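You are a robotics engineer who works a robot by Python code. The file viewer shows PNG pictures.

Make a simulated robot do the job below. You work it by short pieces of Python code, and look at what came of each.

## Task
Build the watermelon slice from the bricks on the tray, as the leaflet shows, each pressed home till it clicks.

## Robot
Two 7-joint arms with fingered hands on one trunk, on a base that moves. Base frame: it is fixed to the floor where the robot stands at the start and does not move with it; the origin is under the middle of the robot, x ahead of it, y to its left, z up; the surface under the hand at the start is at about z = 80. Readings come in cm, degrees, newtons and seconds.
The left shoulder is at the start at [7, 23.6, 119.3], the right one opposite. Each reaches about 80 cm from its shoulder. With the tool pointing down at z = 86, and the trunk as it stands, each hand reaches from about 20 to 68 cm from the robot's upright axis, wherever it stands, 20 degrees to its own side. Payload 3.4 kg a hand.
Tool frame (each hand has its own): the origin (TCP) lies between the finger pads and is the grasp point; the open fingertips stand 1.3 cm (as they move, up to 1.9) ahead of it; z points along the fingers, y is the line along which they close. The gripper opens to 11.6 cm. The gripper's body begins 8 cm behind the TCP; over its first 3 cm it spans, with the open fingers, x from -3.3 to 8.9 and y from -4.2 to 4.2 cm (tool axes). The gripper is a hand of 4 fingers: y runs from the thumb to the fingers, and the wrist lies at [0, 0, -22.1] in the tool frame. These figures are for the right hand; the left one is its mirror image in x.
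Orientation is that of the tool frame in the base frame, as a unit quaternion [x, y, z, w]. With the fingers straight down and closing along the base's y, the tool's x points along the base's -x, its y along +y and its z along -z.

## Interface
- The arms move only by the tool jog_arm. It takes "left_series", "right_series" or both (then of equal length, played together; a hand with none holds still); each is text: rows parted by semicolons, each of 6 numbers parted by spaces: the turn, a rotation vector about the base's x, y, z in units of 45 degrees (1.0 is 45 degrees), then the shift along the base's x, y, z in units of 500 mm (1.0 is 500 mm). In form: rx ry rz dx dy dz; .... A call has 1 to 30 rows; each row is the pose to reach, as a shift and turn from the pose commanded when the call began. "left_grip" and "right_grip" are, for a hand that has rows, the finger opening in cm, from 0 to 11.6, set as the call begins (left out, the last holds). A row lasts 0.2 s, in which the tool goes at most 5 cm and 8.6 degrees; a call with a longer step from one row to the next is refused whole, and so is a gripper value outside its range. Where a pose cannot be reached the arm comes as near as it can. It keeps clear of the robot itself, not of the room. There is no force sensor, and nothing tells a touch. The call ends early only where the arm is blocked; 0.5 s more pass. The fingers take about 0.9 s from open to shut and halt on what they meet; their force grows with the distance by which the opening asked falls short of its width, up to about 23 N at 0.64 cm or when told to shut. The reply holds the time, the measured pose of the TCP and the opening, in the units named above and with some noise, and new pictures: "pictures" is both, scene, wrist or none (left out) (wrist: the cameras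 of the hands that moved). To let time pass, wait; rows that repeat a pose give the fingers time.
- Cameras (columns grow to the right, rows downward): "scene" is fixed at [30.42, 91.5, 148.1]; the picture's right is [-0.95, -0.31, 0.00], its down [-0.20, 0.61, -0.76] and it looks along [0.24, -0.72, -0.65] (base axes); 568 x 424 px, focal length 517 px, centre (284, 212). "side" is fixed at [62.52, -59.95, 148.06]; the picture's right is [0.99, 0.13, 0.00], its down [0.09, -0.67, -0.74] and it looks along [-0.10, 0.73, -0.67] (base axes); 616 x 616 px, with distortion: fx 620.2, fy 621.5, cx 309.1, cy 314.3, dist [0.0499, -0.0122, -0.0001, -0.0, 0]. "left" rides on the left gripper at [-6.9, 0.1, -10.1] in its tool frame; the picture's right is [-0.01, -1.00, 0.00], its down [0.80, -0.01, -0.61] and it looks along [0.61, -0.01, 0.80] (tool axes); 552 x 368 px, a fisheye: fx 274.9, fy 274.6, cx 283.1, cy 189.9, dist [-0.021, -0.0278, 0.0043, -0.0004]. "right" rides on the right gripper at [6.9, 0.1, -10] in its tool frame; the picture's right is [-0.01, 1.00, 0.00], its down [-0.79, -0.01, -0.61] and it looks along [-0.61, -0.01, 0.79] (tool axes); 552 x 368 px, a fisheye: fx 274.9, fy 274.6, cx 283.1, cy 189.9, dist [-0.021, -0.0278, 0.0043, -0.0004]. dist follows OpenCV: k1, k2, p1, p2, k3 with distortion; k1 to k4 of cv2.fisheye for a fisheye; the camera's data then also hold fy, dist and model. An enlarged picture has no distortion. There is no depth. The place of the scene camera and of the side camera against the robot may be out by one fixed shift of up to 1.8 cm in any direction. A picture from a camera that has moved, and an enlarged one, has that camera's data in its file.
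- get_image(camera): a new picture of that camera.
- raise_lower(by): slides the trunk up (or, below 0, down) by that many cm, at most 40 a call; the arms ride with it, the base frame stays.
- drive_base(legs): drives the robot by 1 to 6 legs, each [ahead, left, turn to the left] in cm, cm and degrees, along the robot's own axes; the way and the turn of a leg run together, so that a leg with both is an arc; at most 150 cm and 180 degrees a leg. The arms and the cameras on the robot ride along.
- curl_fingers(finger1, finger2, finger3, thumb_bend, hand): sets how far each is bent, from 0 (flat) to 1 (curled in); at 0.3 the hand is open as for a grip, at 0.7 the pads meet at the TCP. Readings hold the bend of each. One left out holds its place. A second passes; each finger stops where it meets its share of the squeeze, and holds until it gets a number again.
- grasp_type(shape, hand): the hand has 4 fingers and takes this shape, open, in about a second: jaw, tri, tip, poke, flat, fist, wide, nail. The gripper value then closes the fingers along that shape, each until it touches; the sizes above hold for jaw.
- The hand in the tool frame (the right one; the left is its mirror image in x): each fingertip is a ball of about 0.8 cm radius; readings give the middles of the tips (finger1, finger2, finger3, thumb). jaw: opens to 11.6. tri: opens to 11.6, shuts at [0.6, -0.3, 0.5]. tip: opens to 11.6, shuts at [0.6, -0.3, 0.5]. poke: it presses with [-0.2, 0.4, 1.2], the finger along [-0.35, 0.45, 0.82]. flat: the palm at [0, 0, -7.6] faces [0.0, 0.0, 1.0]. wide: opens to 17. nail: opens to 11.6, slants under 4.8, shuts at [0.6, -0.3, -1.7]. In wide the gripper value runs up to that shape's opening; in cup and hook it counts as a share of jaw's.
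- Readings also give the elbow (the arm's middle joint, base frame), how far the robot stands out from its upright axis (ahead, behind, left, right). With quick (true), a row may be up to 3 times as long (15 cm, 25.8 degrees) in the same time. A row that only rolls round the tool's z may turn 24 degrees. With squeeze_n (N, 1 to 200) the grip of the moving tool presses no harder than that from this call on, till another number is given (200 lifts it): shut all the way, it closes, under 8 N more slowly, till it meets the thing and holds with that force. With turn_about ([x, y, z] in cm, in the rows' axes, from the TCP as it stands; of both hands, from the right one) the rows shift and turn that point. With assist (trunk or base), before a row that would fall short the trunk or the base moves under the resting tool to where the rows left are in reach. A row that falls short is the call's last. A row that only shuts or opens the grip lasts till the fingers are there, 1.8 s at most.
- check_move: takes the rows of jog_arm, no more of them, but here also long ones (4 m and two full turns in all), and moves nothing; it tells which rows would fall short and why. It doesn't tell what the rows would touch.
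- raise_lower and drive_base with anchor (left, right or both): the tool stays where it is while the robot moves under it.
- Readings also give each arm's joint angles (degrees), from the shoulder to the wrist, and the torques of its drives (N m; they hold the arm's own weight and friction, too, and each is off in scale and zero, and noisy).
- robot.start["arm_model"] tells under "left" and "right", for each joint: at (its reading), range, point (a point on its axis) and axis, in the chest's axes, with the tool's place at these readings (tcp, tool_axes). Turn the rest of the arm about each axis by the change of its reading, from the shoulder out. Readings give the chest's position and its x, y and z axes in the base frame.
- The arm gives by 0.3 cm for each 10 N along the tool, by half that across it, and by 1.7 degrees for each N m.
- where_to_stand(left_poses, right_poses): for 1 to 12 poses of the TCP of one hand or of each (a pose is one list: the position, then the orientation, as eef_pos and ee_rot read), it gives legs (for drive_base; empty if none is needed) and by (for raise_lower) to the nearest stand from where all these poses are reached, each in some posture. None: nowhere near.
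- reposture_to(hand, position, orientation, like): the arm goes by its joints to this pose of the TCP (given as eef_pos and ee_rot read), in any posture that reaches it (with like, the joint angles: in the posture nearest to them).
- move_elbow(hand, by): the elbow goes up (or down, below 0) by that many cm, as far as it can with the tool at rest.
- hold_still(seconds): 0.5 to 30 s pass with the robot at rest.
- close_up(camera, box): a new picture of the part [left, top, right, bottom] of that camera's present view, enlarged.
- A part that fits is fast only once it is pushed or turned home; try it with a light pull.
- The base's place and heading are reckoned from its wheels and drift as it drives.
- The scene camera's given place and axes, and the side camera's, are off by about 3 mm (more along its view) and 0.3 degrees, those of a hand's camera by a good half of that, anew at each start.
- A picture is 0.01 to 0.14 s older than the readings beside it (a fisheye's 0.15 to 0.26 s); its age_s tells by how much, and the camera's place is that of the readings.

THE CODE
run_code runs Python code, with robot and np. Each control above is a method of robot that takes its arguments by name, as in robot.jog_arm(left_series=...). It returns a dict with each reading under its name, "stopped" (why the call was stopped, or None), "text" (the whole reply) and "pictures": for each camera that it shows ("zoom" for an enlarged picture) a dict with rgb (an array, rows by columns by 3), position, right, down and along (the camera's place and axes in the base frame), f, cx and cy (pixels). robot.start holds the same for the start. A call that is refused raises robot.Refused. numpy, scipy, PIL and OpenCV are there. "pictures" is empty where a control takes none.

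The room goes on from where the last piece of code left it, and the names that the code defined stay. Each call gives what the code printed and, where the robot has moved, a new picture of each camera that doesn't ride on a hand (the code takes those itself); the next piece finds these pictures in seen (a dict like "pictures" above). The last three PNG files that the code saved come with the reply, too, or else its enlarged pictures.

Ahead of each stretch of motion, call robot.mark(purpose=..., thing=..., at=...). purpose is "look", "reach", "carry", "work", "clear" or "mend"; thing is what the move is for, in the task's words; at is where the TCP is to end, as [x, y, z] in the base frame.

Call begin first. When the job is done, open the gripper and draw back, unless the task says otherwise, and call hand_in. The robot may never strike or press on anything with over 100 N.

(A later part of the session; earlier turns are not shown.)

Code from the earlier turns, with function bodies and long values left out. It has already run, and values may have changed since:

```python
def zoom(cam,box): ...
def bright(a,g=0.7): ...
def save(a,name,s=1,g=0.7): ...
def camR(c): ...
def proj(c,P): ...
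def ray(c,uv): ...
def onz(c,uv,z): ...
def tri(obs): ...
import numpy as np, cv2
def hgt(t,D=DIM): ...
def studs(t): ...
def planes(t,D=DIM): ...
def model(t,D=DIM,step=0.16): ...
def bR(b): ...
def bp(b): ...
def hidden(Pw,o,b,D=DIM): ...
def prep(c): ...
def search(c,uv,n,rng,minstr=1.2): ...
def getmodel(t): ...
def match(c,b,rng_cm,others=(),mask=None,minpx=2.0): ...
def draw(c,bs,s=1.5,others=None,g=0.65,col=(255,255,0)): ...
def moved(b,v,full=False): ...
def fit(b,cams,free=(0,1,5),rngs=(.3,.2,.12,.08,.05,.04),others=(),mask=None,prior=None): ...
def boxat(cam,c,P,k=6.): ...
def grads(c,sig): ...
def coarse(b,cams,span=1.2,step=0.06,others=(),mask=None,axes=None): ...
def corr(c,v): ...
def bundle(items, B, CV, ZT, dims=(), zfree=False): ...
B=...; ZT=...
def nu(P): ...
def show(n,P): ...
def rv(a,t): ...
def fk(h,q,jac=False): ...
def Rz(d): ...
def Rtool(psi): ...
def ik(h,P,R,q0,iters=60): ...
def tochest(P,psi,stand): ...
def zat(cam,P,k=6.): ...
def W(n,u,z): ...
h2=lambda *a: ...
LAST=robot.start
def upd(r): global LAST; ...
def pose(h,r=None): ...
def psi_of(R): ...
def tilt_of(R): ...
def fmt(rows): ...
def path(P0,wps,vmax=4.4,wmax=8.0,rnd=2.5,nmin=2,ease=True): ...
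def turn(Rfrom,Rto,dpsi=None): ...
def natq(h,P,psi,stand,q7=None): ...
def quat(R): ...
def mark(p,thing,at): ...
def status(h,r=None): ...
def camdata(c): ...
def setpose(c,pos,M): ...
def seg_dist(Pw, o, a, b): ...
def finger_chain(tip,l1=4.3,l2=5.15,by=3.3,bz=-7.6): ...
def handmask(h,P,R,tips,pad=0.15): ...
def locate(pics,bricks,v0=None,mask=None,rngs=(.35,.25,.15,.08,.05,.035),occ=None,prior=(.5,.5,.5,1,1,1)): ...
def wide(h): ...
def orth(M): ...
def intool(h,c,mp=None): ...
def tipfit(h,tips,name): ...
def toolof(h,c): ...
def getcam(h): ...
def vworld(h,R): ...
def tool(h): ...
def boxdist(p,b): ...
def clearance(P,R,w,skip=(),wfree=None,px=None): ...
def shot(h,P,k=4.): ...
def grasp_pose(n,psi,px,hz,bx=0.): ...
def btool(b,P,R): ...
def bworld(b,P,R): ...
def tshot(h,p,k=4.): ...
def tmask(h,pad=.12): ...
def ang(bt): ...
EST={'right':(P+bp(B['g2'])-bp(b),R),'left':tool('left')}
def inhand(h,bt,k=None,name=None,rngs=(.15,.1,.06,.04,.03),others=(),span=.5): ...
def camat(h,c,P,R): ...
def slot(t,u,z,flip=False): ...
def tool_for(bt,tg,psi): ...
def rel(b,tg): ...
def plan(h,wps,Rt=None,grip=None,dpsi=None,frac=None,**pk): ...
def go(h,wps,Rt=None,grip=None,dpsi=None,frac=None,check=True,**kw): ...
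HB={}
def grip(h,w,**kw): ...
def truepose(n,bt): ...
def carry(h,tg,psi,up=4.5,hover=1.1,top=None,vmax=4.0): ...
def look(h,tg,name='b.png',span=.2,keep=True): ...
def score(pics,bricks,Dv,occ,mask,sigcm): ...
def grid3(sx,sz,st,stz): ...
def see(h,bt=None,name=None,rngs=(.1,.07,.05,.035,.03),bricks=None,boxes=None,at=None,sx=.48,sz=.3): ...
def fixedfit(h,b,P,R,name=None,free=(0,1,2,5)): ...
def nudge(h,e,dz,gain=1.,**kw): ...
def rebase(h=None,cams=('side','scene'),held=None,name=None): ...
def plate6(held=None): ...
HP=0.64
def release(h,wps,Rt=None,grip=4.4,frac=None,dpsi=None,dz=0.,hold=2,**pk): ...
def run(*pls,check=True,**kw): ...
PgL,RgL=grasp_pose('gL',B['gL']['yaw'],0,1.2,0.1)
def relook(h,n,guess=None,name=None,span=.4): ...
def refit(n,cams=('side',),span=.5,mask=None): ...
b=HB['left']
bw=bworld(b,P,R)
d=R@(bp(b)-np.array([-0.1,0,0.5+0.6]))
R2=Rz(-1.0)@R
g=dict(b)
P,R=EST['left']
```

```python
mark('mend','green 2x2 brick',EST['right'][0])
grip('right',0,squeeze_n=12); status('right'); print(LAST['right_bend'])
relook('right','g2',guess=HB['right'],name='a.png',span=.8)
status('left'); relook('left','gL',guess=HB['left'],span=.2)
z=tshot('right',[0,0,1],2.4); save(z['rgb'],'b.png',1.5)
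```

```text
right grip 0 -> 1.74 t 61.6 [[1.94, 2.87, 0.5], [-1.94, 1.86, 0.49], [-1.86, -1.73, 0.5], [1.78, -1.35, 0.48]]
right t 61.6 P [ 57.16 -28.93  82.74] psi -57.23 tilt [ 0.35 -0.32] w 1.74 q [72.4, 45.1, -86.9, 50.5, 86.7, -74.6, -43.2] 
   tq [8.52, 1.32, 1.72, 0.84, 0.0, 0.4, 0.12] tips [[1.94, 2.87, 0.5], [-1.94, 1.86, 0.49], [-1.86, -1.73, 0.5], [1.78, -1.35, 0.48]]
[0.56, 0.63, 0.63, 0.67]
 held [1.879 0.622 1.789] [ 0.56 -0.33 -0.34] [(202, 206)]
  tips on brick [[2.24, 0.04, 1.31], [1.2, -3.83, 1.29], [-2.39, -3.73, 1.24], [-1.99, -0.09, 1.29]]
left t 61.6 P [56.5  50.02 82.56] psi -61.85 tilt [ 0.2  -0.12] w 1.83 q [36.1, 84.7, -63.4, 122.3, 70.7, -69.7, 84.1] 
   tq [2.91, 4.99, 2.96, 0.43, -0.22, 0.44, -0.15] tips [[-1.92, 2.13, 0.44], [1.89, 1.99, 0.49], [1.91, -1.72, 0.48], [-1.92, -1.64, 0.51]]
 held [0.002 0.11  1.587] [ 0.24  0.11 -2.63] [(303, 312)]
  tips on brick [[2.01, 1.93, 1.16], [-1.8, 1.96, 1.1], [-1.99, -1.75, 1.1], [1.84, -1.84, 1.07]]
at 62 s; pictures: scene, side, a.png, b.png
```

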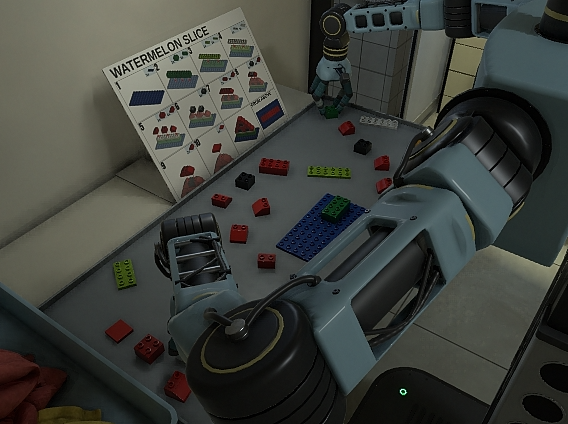

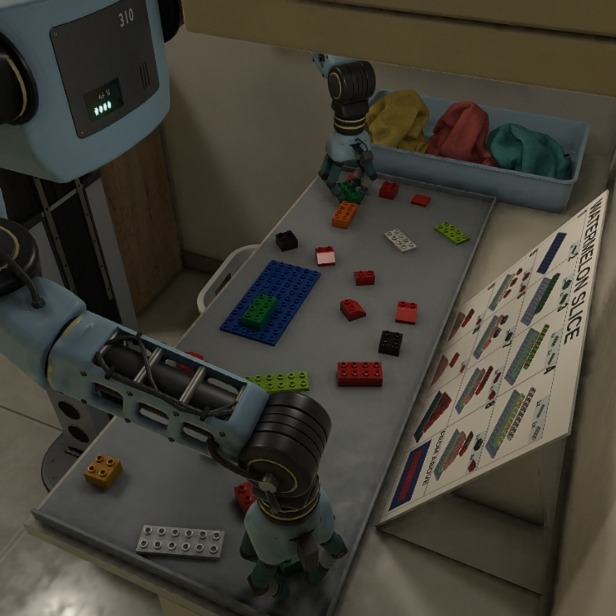

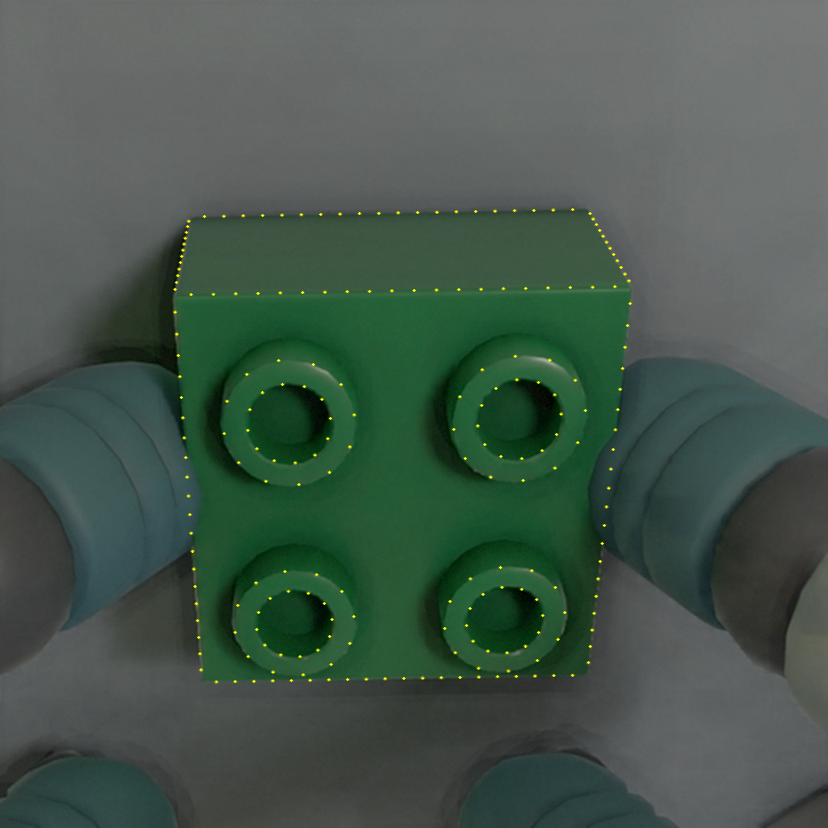

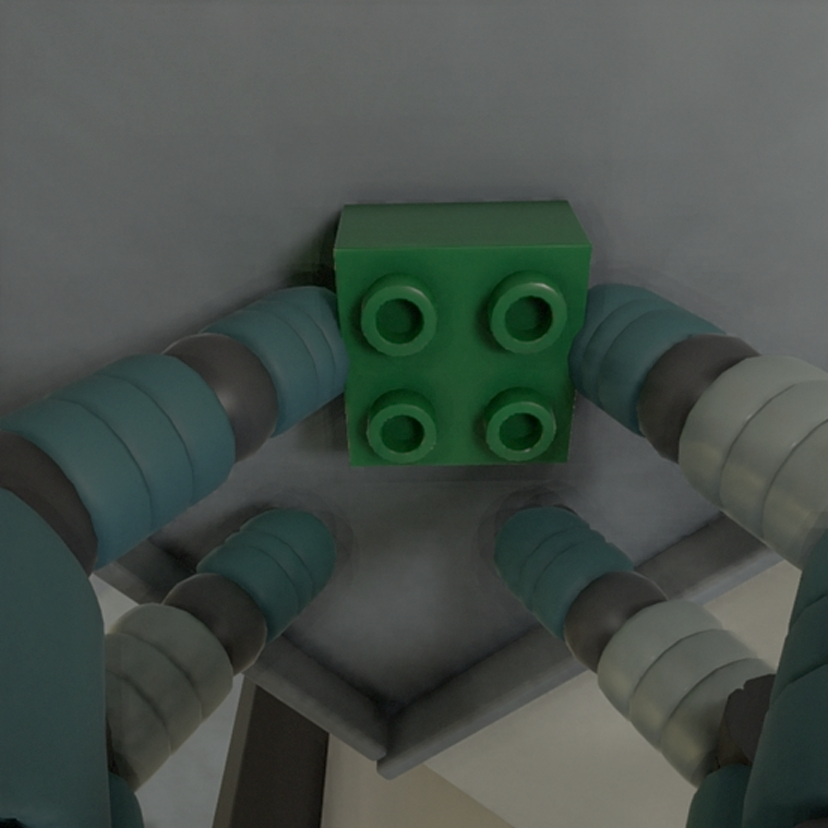

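```python
for i in range(2):
    r=upd(robot.hold_still(seconds=0.5)); status('right'); print(r['right_bend'])
    relook('right','g2',guess=HB['right'],name='a.png',span=.6)
    status('left'); relook('left','gL',guess=HB['left'],span=.3,name='b.png')
```

```text
right t 62.1 P [ 57.15 -28.94  82.73] psi -57.23 tilt [ 0.35 -0.32] w 1.34 q [72.4, 45.1, -86.9, 50.5, 86.7, -74.5, -43.2] 
   tq [8.65, 1.2, 1.83, 0.63, -0.09, 0.44, 0.18] tips [[1.85, 2.94, 0.42], [-1.88, 1.22, 0.46], [-1.92, -1.07, 0.5], [1.8, -1.46, 0.56]]
[0.56, 0.68, 0.68, 0.66]
 held [1.897 0.646 1.749] [ 0.49 -0.3  -0.35] [(204, 210)]
  tips on brick [[2.28, -0.07, 1.35], [0.54, -3.79, 1.27], [-1.75, -3.81, 1.21], [-2.12, -0.09, 1.17]]
left t 62.1 P [56.5  50.01 82.56] psi -62.01 tilt [ 0.2  -0.12] w 1.83 q [36.1, 84.7, -63.4, 122.3, 70.7, -69.7, 84.1] 
   tq [2.58, 4.72, 2.8, 0.42, -0.22, 0.5, -0.1] tips [[-1.92, 2.13, 0.44], [1.89, 1.99, 0.49], [1.91, -1.72, 0.48], [-1.92, -1.64, 0.51]]
 held [0.006 0.108 1.597] [ 0.28  0.13 -2.6 ] [(304, 312)]
  tips on brick [[2.01, 1.93, 1.17], [-1.8, 1.96, 1.11], [-1.99, -1.75, 1.1], [1.84, -1.84, 1.08]]
right t 62.7 P [ 57.15 -28.94  82.72] psi -57.23 tilt [ 0.35 -0.32] w 0.87 q [72.4, 45.1, -86.9, 50.6, 86.7, -74.5, -43.2] 
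   tq [8.28, 0.61, 1.72, 0.57, -0.09, 0.5, 0.14] tips [[1.94, 2.7, 0.53], [-1.85, 0.64, 0.52], [-1.92, -0.61, 0.47], [1.71, -1.29, 0.42]]
[0.57, 0.71, 0.71, 0.67]
 held [1.901 0.643 1.722] [ 0.57 -0.3  -0.35] [(196, 203)]
  tips on brick [[2.04, 0.02, 1.21], [-0.04, -3.76, 1.18], [-1.29, -3.82, 1.22], [-1.95, -0.19, 1.28]]
left t 62.7 P [56.5  50.01 82.57] psi -62.01 tilt [ 0.2  -0.12] w 1.83 q [36.1, 84.7, -63.4, 122.3, 70.7, -69.7, 84.1] 
   tq [3.03, 4.86, 2.93, 0.7, -0.12, 0.32, -0.07] tips [[-1.92, 2.13, 0.44], [1.89, 1.99, 0.49], [1.91, -1.72, 0.48], [-1.92, -1.64, 0.51]]
 held [0.01  0.111 1.598] [ 0.18  0.11 -2.59] [(303, 312)]
  tips on brick [[2.02, 1.93, 1.17], [-1.8, 1.96, 1.11], [-1.98, -1.75, 1.11], [1.85, -1.84, 1.09]]
at 63 s; pictures: scene, side, a.png, b.png
```

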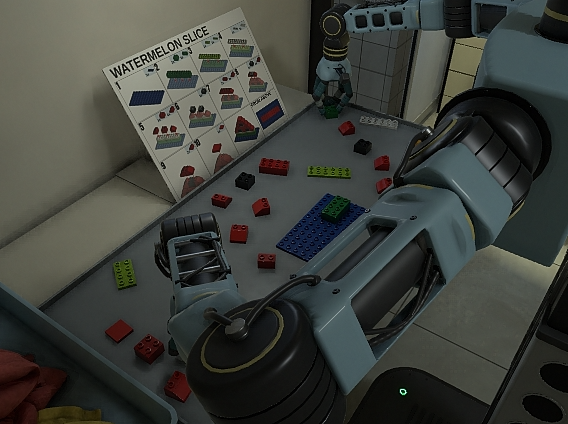

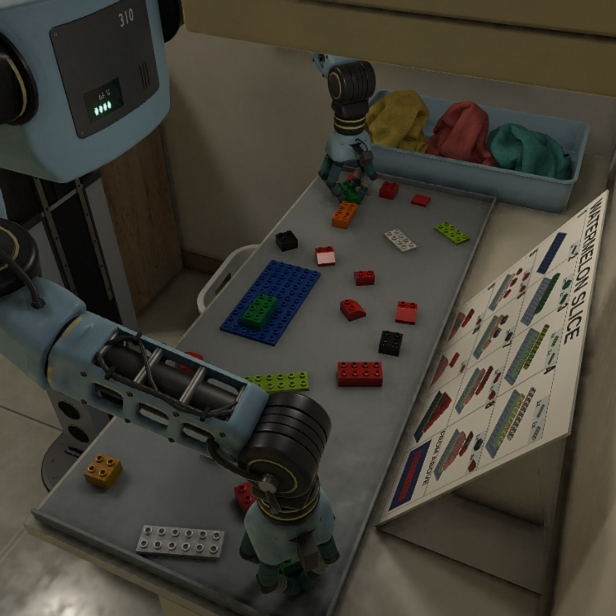

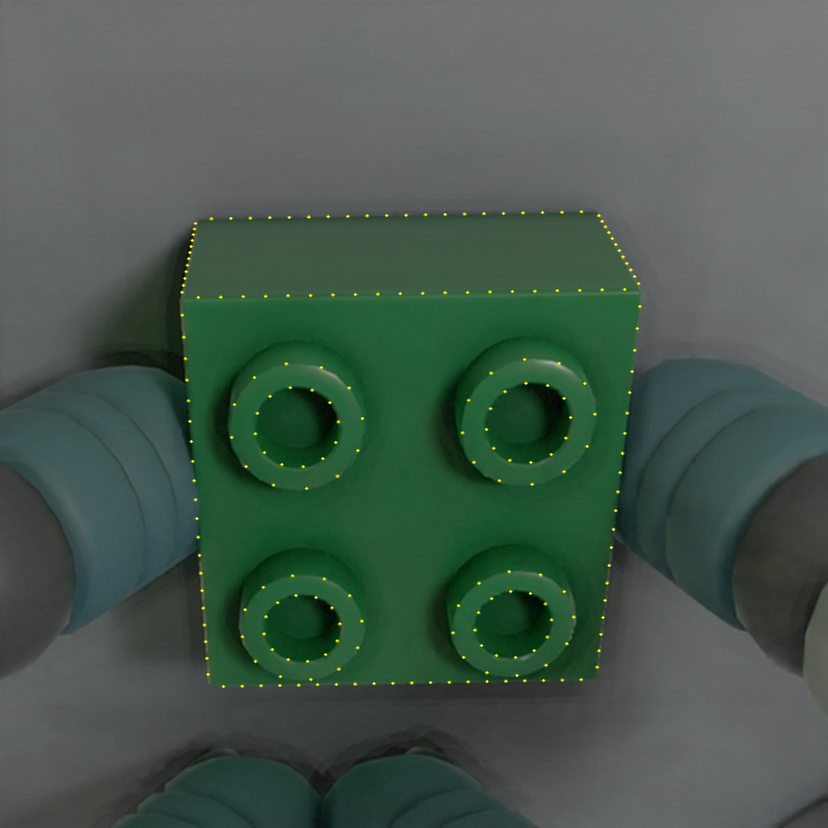

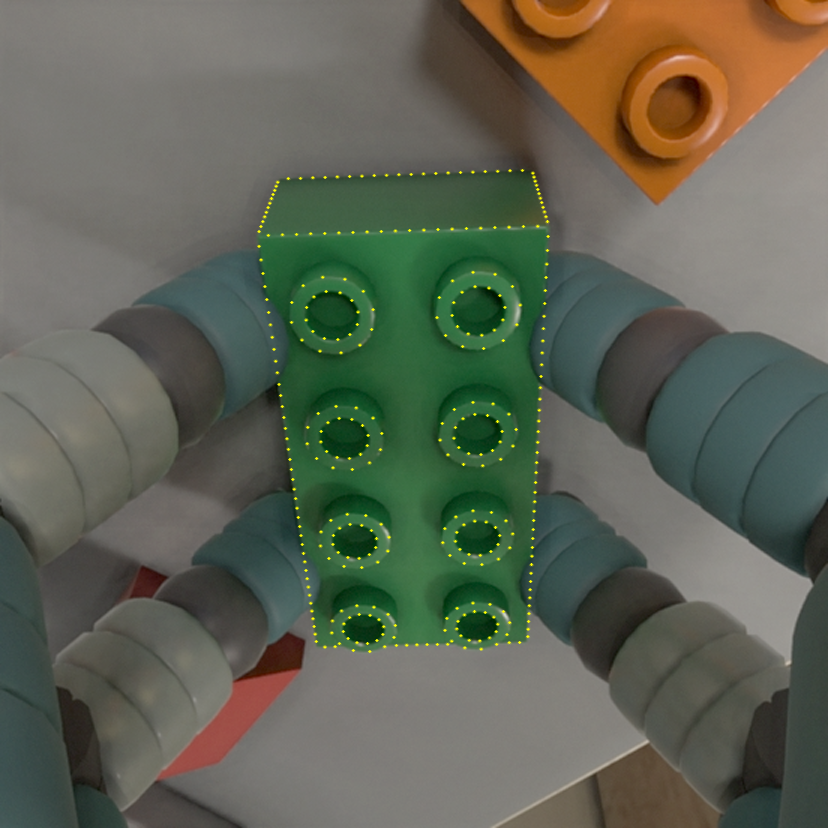

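```python
run(plan('right',[EST['right'][0]+[0,0,1.0]],vmax=.3),plan('left',[EST['left'][0]+[0,0,1.3]],vmax=.4))
status('right'); relook('right','g2',guess=HB['right'],name='a.png',span=.3)
g=dict(HB['right']); g['z']=2.7; relook('right','g2',guess=g,span=.4)
status('left'); relook('left','gL',guess=HB['left'],span=.3,name='b.png')
```

```text
right 5 rows t=64.1 read-est [-0.17  0.05  0.04] [ 0.19 -0.37 -0.04] w 0.59
left 5 rows t=64.1 read-est [ 0.17  0.01 -0.12] [ 0.1  -0.06  0.14] w 1.69
right t 64.1 P [ 57.21 -28.76  83.61] psi -57.23 tilt [ 0.19 -0.37] w 0.59 q [73.2, 46.1, -86.6, 52.5, 86.3, -75.6, -42.2] 
   tq [9.58, 2.45, 2.51, 0.94, -0.07, 0.13, 0.25] tips [[1.9, 2.48, 0.5], [-1.89, 0.45, 0.44], [-1.88, -0.34, 0.54], [1.79, -0.97, 0.34]]
 held [1.9   0.754 1.722] [ 1.11 -0.16 -0.36] [(191, 197)]
  tips on brick [[1.7, -0.01, 1.25], [-0.35, -3.79, 1.27], [-1.14, -3.78, 1.15], [-1.75, -0.1, 1.35]]
 held [1.71  0.732 2.42 ] [-0.15  0.74 -0.68] [(93, 178)]
  tips on brick [[1.76, 0.19, 1.91], [-0.32, -3.57, 2.03], [-1.11, -3.55, 1.93], [-1.69, 0.13, 2.08]]
left t 64.1 P [56.48 50.17 83.5 ] psi -62.01 tilt [ 0.1  -0.06] w 1.69 q [36.7, 86.2, -62.6, 123.6, 72.1, -70.5, 83.8] 
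   tq [4.97, 6.75, 5.56, 1.58, 0.09, 0.11, -0.02] tips [[-1.92, 2.13, 0.44], [1.89, 1.99, 0.49], [1.99, -1.71, 0.47], [-1.95, -1.41, 0.52]]
 held [0.024 0.122 1.629] [ 0.32  0.21 -2.42] [(300, 310)]
  tips on brick [[2.02, 1.92, 1.21], [-1.79, 1.94, 1.14], [-2.05, -1.75, 1.14], [1.9, -1.62, 1.11]]
at 64 s; pictures: scene, side, a.png, b.png
```

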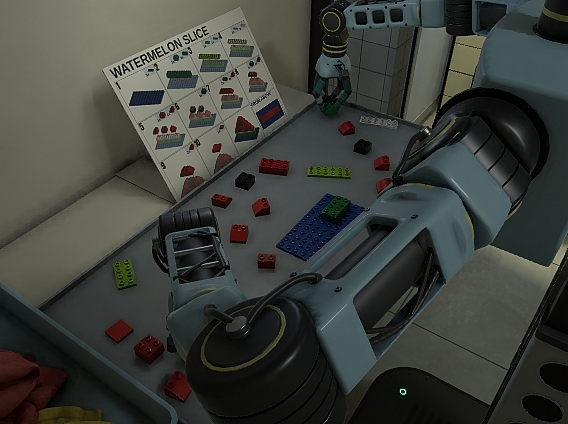

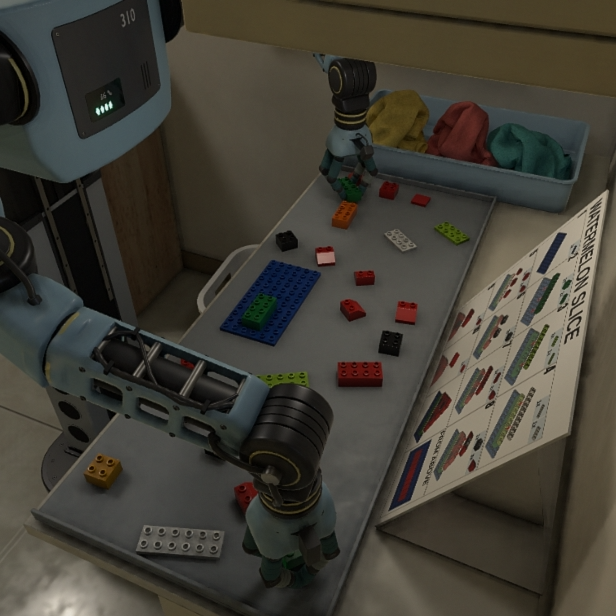

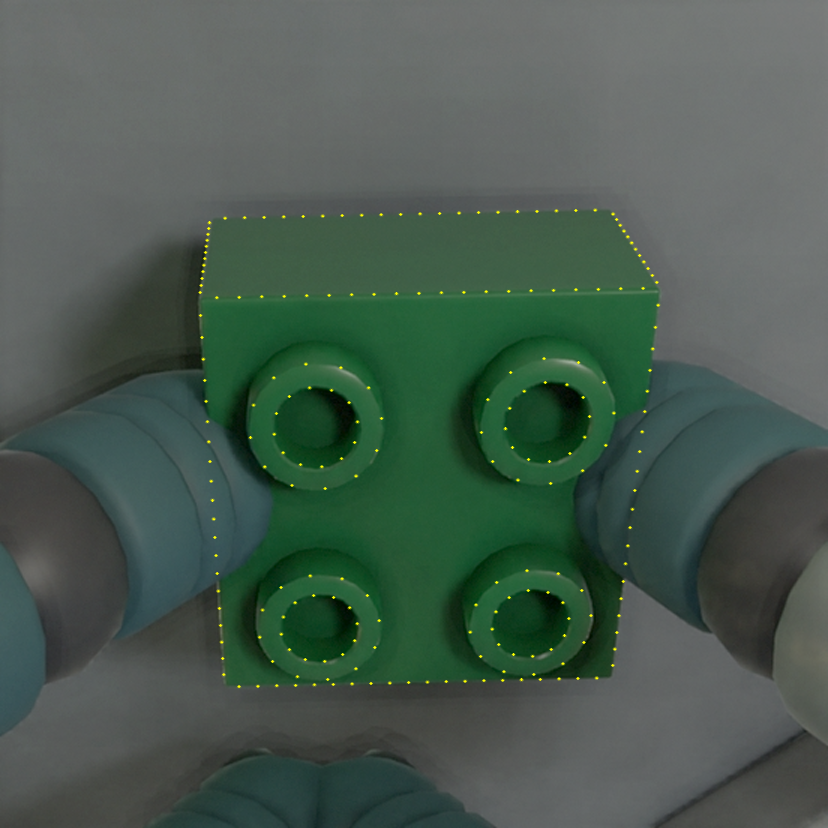

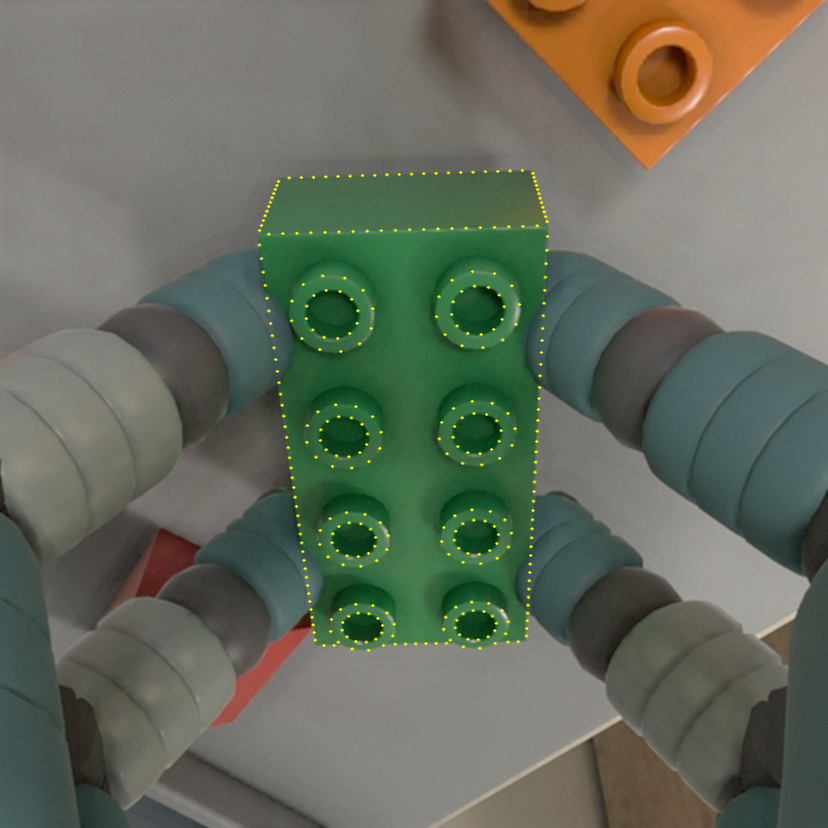

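```python
g=dict(HB['right']); g.update(x=1.9,y=.754,z=1.722); HB['right']=g
mark('carry','green 2x2 brick',bp(slot('b2',0,HP))+[0,0,1.8])
r=upd(robot.curl_fingers(hand='right',finger2=0.5,finger3=0.5)); status('right'); print(r['right_bend'])
relook('right','g2',guess=HB['right'],name='a.png',span=.4)
status('left'); relook('left','gL',guess=HB['left'],span=.3,name='b.png')
```

```text
right t 65.2 P [ 57.22 -28.75  83.6 ] psi -57.23 tilt [ 0.35 -0.32] w 2.04 q [73.2, 46.1, -86.6, 52.4, 86.3, -75.6, -42.2] 
   tq [9.1, 1.55, 2.28, 0.53, -0.18, 0.15, 0.15] tips [[1.9, 2.48, 0.5], [-2.02, 1.17, 0.43], [-1.9, -1.05, 0.37], [1.79, -0.97, 0.34]]
[0.58, 0.69, 0.68, 0.68]
 held [1.9   0.748 1.72 ] [ 1.03 -0.14 -0.36] [(194, 198)]
  tips on brick [[1.71, -0.01, 1.25], [0.37, -3.93, 1.29], [-1.85, -3.79, 1.31], [-1.74, -0.1, 1.35]]
left t 65.2 P [56.47 50.17 83.49] psi -62.01 tilt [ 0.1  -0.06] w 1.69 q [36.7, 86.2, -62.6, 123.6, 72.1, -70.4, 83.7] 
   tq [5.37, 6.19, 5.67, 1.45, 0.05, 0.04, -0.01] tips [[-1.92, 2.13, 0.44], [1.89, 1.99, 0.49], [1.99, -1.71, 0.47], [-1.95, -1.41, 0.52]]
 held [0.025 0.121 1.629] [ 0.32  0.2  -2.42] [(302, 310)]
  tips on brick [[2.02, 1.92, 1.21], [-1.79, 1.94, 1.14], [-2.05, -1.75, 1.14], [1.9, -1.62, 1.11]]
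at 65 s; pictures: scene, side, a.png, b.png
```

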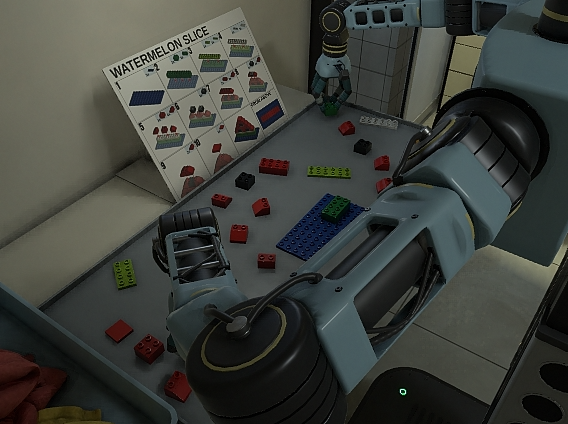

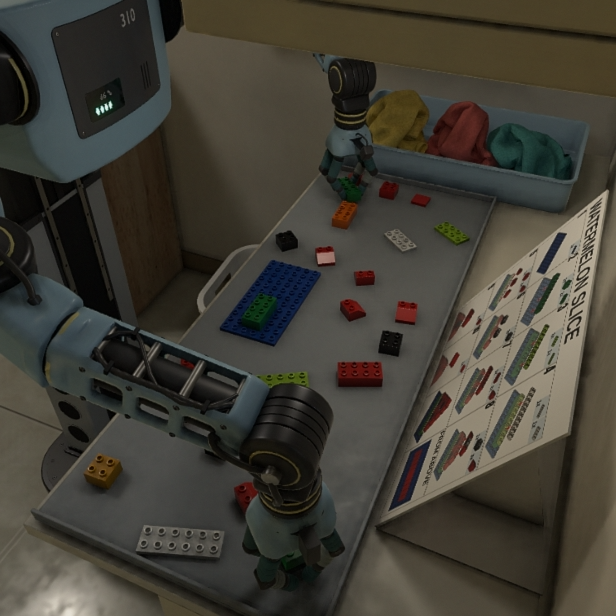

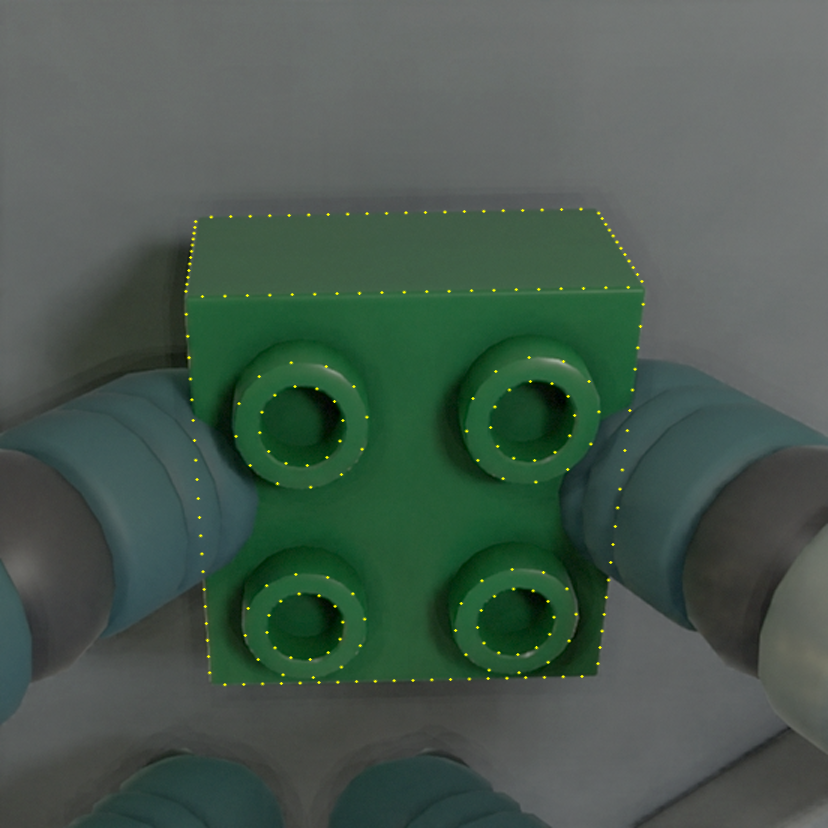

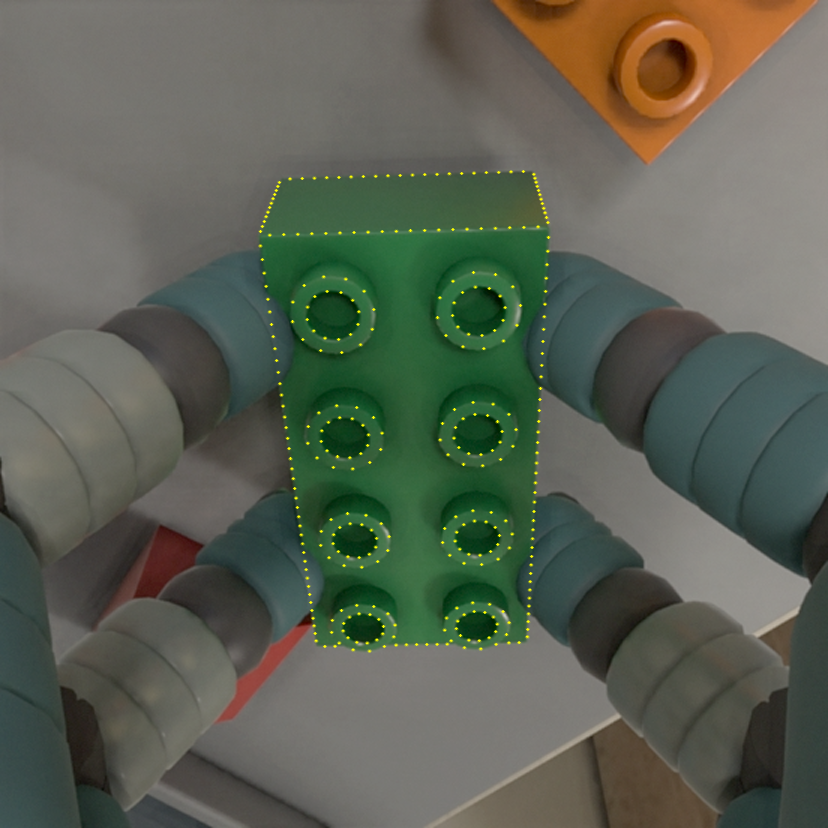

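```python
tg=slot('b2',0,HP)
P,R=EST['right']; P2,R2=pose('right'); EST['right']=((P+P2)/2,R)
tgh=slot('b2',0.2,HP)
run(carry('right',tgh,-105.55,up=3.5,hover=2.5)); status('right'); print(LAST['right_bend'])
P,R,e=look('right',tg)
status('left')
```

```text
right 15 rows t=69.3 read-est [-0.12 -0.01 -0.11] [ 0.12 -0.28  0.18] w 2.04
right t 69.3 P [45.6  15.01 85.69] psi -105.43 tilt [-0.01 -1.31] w 2.04 q [70.8, 24.7, -93.6, 115.8, 67.9, -87.0, 91.6] 
   tq [6.77, -0.64, 2.91, 2.47, -0.2, 0.28, 0.17] tips [[1.9, 2.48, 0.5], [-2.02, 1.17, 0.43], [-1.9, -1.05, 0.37], [1.79, -0.97, 0.34]]
[0.58, 0.68, 0.68, 0.68]
 held [1.907 0.766 1.723] [ 0.78 -0.01 -0.42] [(191, 198)]
 seen-est [-0.272  0.076 -0.006] [ 0.22 -0.01  0.2 ] (794, 805, 0.3)
 off slot [0.217 0.273 2.497] [-0.2  -0.34  0.26]
left t 69.3 P [56.5  50.13 83.42] psi -62.01 tilt [ 0.1  -0.06] w 1.69 q [36.9, 86.2, -62.4, 123.7, 72.5, -70.9, 83.6] 
   tq [5.37, 6.06, 5.55, 1.34, 0.05, 0.05, 0.01] tips [[-1.92, 2.13, 0.44], [1.89, 1.99, 0.49], [1.99, -1.71, 0.47], [-1.95, -1.41, 0.52]]
at 69 s; pictures: scene, side, b.png
```

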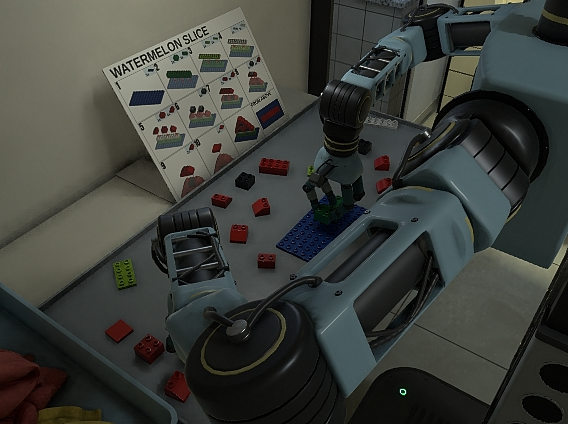

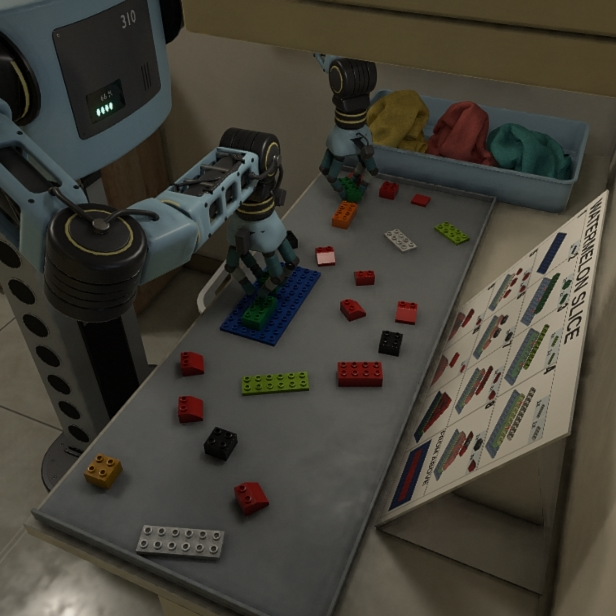

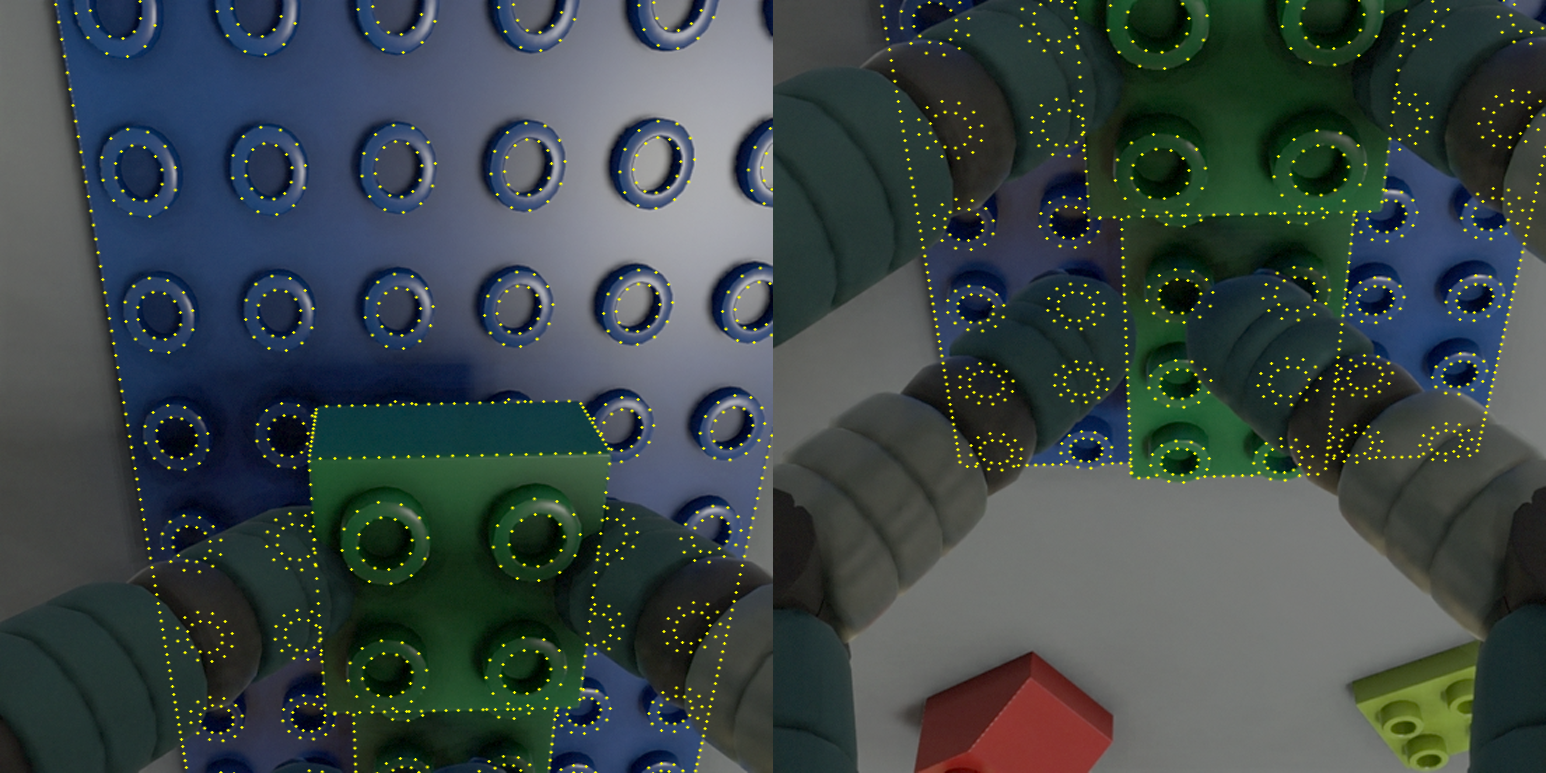

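```python
r=upd(robot.curl_fingers(hand='right',finger2=0.48,finger3=0.48)); status('right'); print(r['right_bend'],r['stopped'])
P,R,e=look('right',tg)
```

```text
right t 70.4 P [45.61 15.   85.68] psi -105.43 tilt [-0.01 -1.31] w 2.04 q [70.8, 24.7, -93.6, 115.8, 67.9, -87.0, 91.6] 
   tq [7.08, -1.19, 3.31, 2.67, -0.16, 0.25, 0.16] tips [[1.9, 2.48, 0.5], [-1.9, 2.45, 0.45], [-1.86, -2.43, 0.53], [1.79, -0.97, 0.34]]
[0.58, 0.58, 0.59, 0.68] None
 held [1.908 0.766 1.711] [ 0.78 -0.02 -0.42] [(187, 198)]
 seen-est [-0.217  0.016 -0.051] [ 0.25 -0.02  0.2 ] (909, 918, 0.27)
 off slot [0.176 0.203 2.465] [-0.19 -0.36  0.26]
at 70 s; pictures: scene, side, b.png
```

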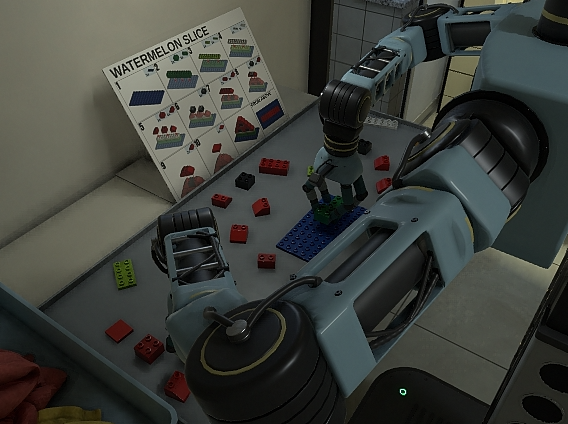

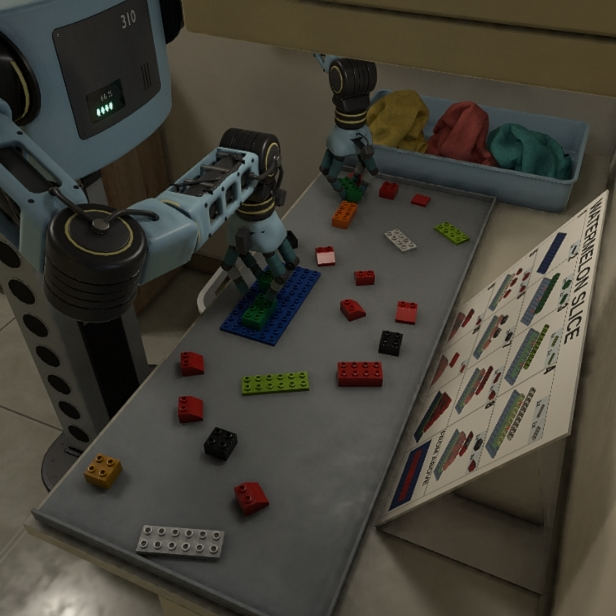

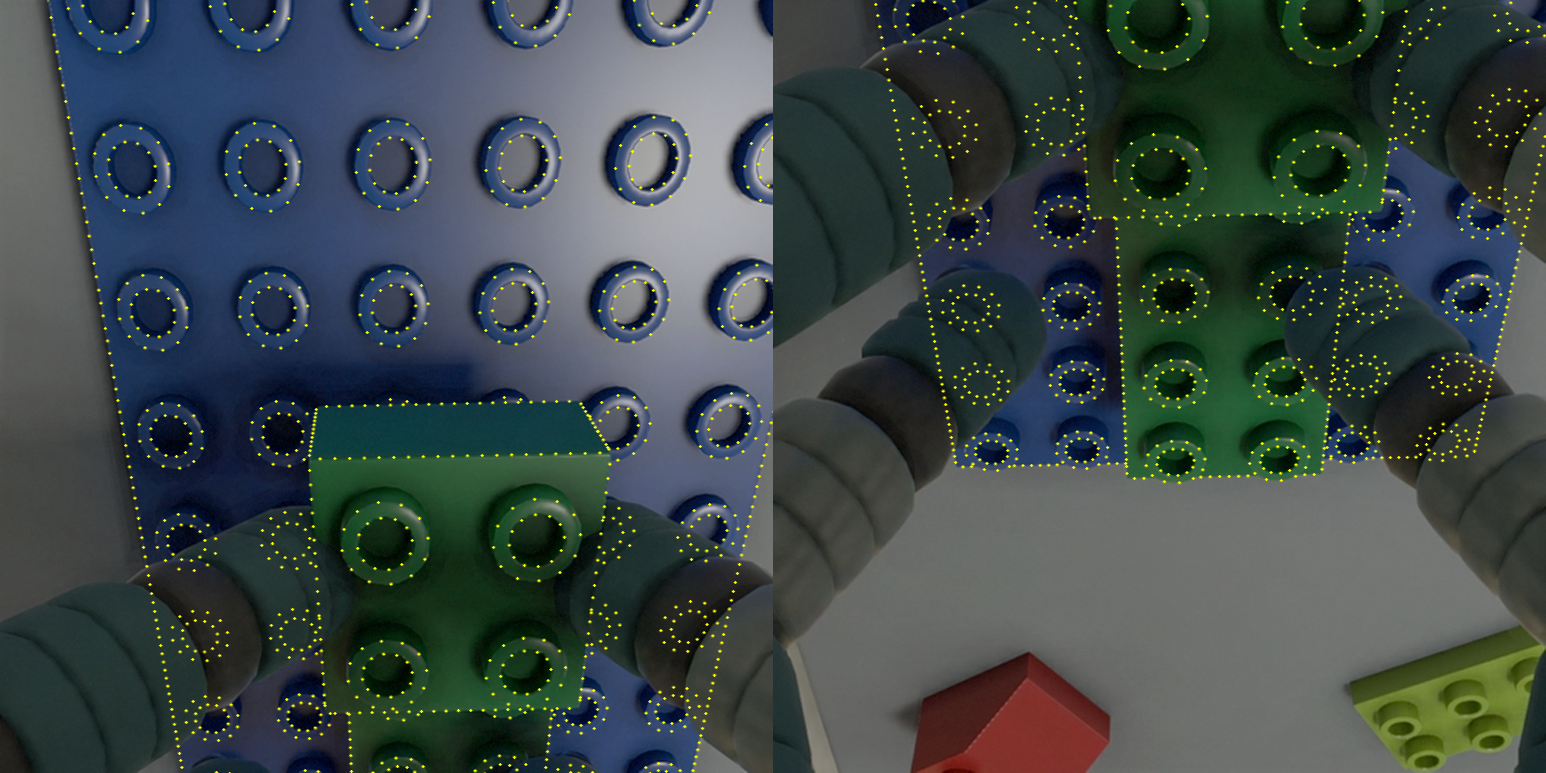

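```python
r=upd(robot.curl_fingers(hand='right',finger2=0.48,finger3=0.48)); status('right'); print(r['right_bend'],r['stopped'])
P,R,e=look('right',tg,span=0)
t=LAST['right_fingertips']; assert t[1][1]>3.35
EST['right']=(P,EST['right'][1])
def aim(h,tg,psi,P,R,dz,du=0.,rot=True):
    """pose that puts the held brick dz over its slot; the commanded turn follows the measured error"""
    Pt,Rt=tool_for(HB[h],tg,psi); Rc=Rt@R.T@EST[h][1] if rot else EST[h][1]
    if not rot: Pt=P+bp(tg)-bp(bworld(HB[h],P,R))
    return Pt+[0,0,dz]+bR(B['base'])@[du,0,0],Rc
Pt,Rt=aim('right',tg,-105.55,P,R,.55,du=.1,rot=False)
go('right',[np.r_[Pt[:2],P[2]-.3],Pt],Rt,vmax=.9,rnd=.3); status('right')
P,R,e=look('right',tg,span=0)
```

```text
right t 71.5 P [45.61 15.   85.68] psi -105.43 tilt [-0.01 -1.31] w 2.04 q [70.8, 24.7, -93.6, 115.8, 67.9, -87.0, 91.6] 
   tq [7.1, -1.42, 2.95, 2.42, -0.2, 0.15, 0.23] tips [[1.9, 2.48, 0.5], [-1.89, 3.84, 0.49], [-1.89, -3.66, 0.54], [1.79, -0.97, 0.34]]
[0.58, 0.49, 0.5, 0.68] None
 held [1.909 0.766 1.711] [ 0.77 -0.02 -0.41] [(187, 198)]
 seen-est [-0.218  0.017 -0.052] [ 0.26 -0.01  0.19] (1071, 1081, 0.27)
 off slot [0.178 0.205 2.465] [-0.2  -0.37  0.24]
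right 4 rows t=72.6 read-est [ 0.13 -0.13  0.1 ] [ 0.14 -0.12  0.18] w 2.04
right t 72.6 P [45.81 14.78 83.93] psi -105.43 tilt [ 0.01 -1.15] w 2.04 q [69.1, 24.7, -95.1, 114.0, 65.7, -85.1, 90.6] 
   tq [6.76, -1.22, 2.94, 2.87, -0.22, 0.36, 0.2] tips [[1.9, 2.48, 0.5], [-1.95, 3.91, 0.48], [-1.93, -3.78, 0.49], [1.79, -0.97, 0.34]]
 held [1.908 0.764 1.709] [ 0.85 -0.05 -0.4 ] [(190, 198)]
 seen-est [-0.043 -0.058  0.154] [0.24 0.07 0.18] (1054, 1064, 0.28)
 off slot [0.031 0.03  0.704] [-0.05 -0.3   0.22]
at 73 s; pictures: scene, side, b.png
```

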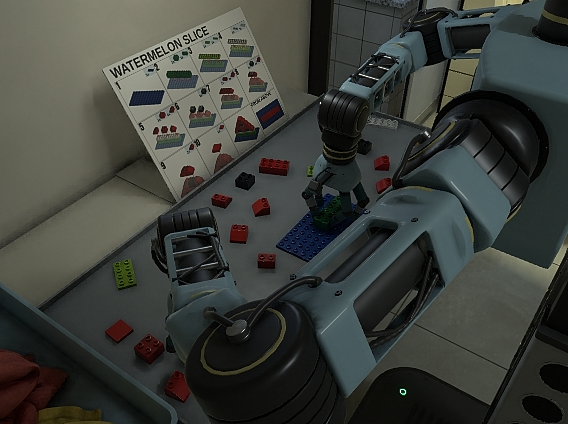

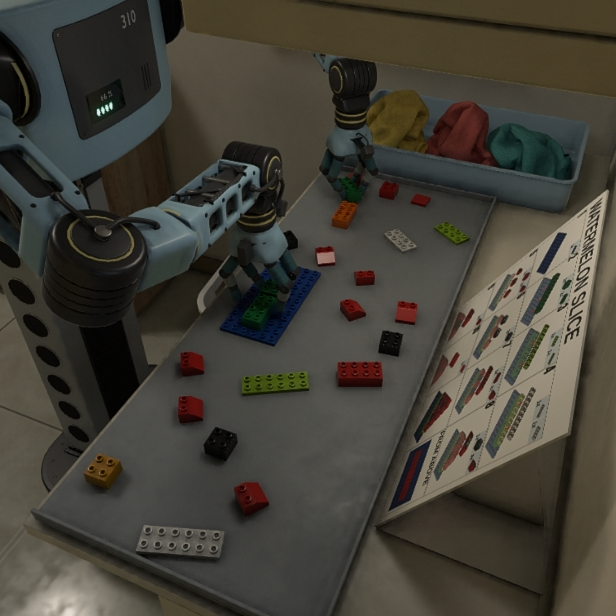

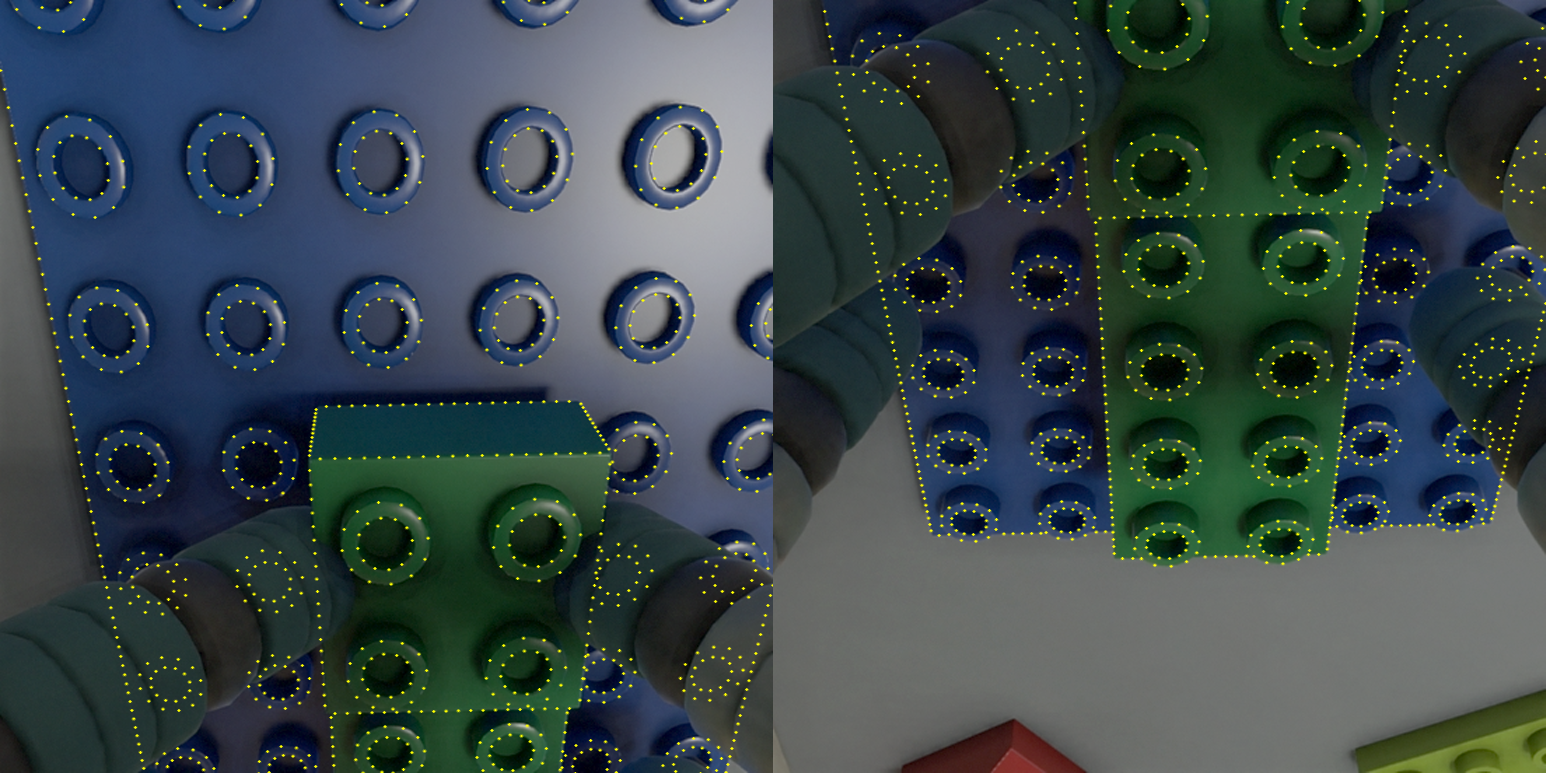

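```python
def press(h,e,P,over=.4,gain=1.,vmax=.35):
    d=bR(B['base'])@np.array([-e[0][0]*gain,-e[0][1]*gain,0]); R=EST[h][1]; zz=e[0][2]
    return go(h,[P+d+[0,0,-max(zz-.48,.02)],P+d+[0,0,-zz-over]],R,vmax=vmax,rnd=0)
mark('work','green 2x2 brick',P-[0,0,e[0][2]])
press('right',e,P,.4); status('right')
P,R,e=look('right',tg,span=.1)
f=fixedfit('right',bworld(HB['right'],P,R),P,R,free=range(6),name='a.png'); rebase(held=f); tg=slot('b2',0,HP); print('fixed cams',*rel(f,tg),f['q'])
```

```text
right 5 rows t=73.8 read-est [ 0.32 -0.04  0.32] [ 0.21 -0.21  0.25] w 2.04
right t 73.8 P [45.98 14.77 83.2 ] psi -105.36 tilt [ 0.08 -1.24] w 2.04 q [68.4, 24.9, -95.6, 113.4, 64.7, -84.1, 90.0] 
   tq [6.11, -0.85, 2.63, 1.81, -0.33, 0.27, 0.14] tips [[1.84, 2.5, 0.52], [-1.92, 4.02, 0.5], [-1.95, -4.02, 0.53], [1.79, -0.97, 0.34]]
 held [1.974 0.73  1.386] [ 0.84 -0.94 -0.16] [(190, 203)]
 seen-est [ 0.012 -0.071  0.353] [ 0.45 -0.18  0.25] (1022, 1036, 0.3)
 off slot [0.006 0.007 0.287] [-0.24  0.32  0.04]
 plate moved [-0.017 -0.034  0.   ] -0.06 [(932, 955), (959, 1245)]
fixed cams [-0.014  0.003  0.258] [0.09 0.61 0.06] [(92, 105), (191, 200)]
at 74 s; pictures: scene, side, b.png, a.png
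```

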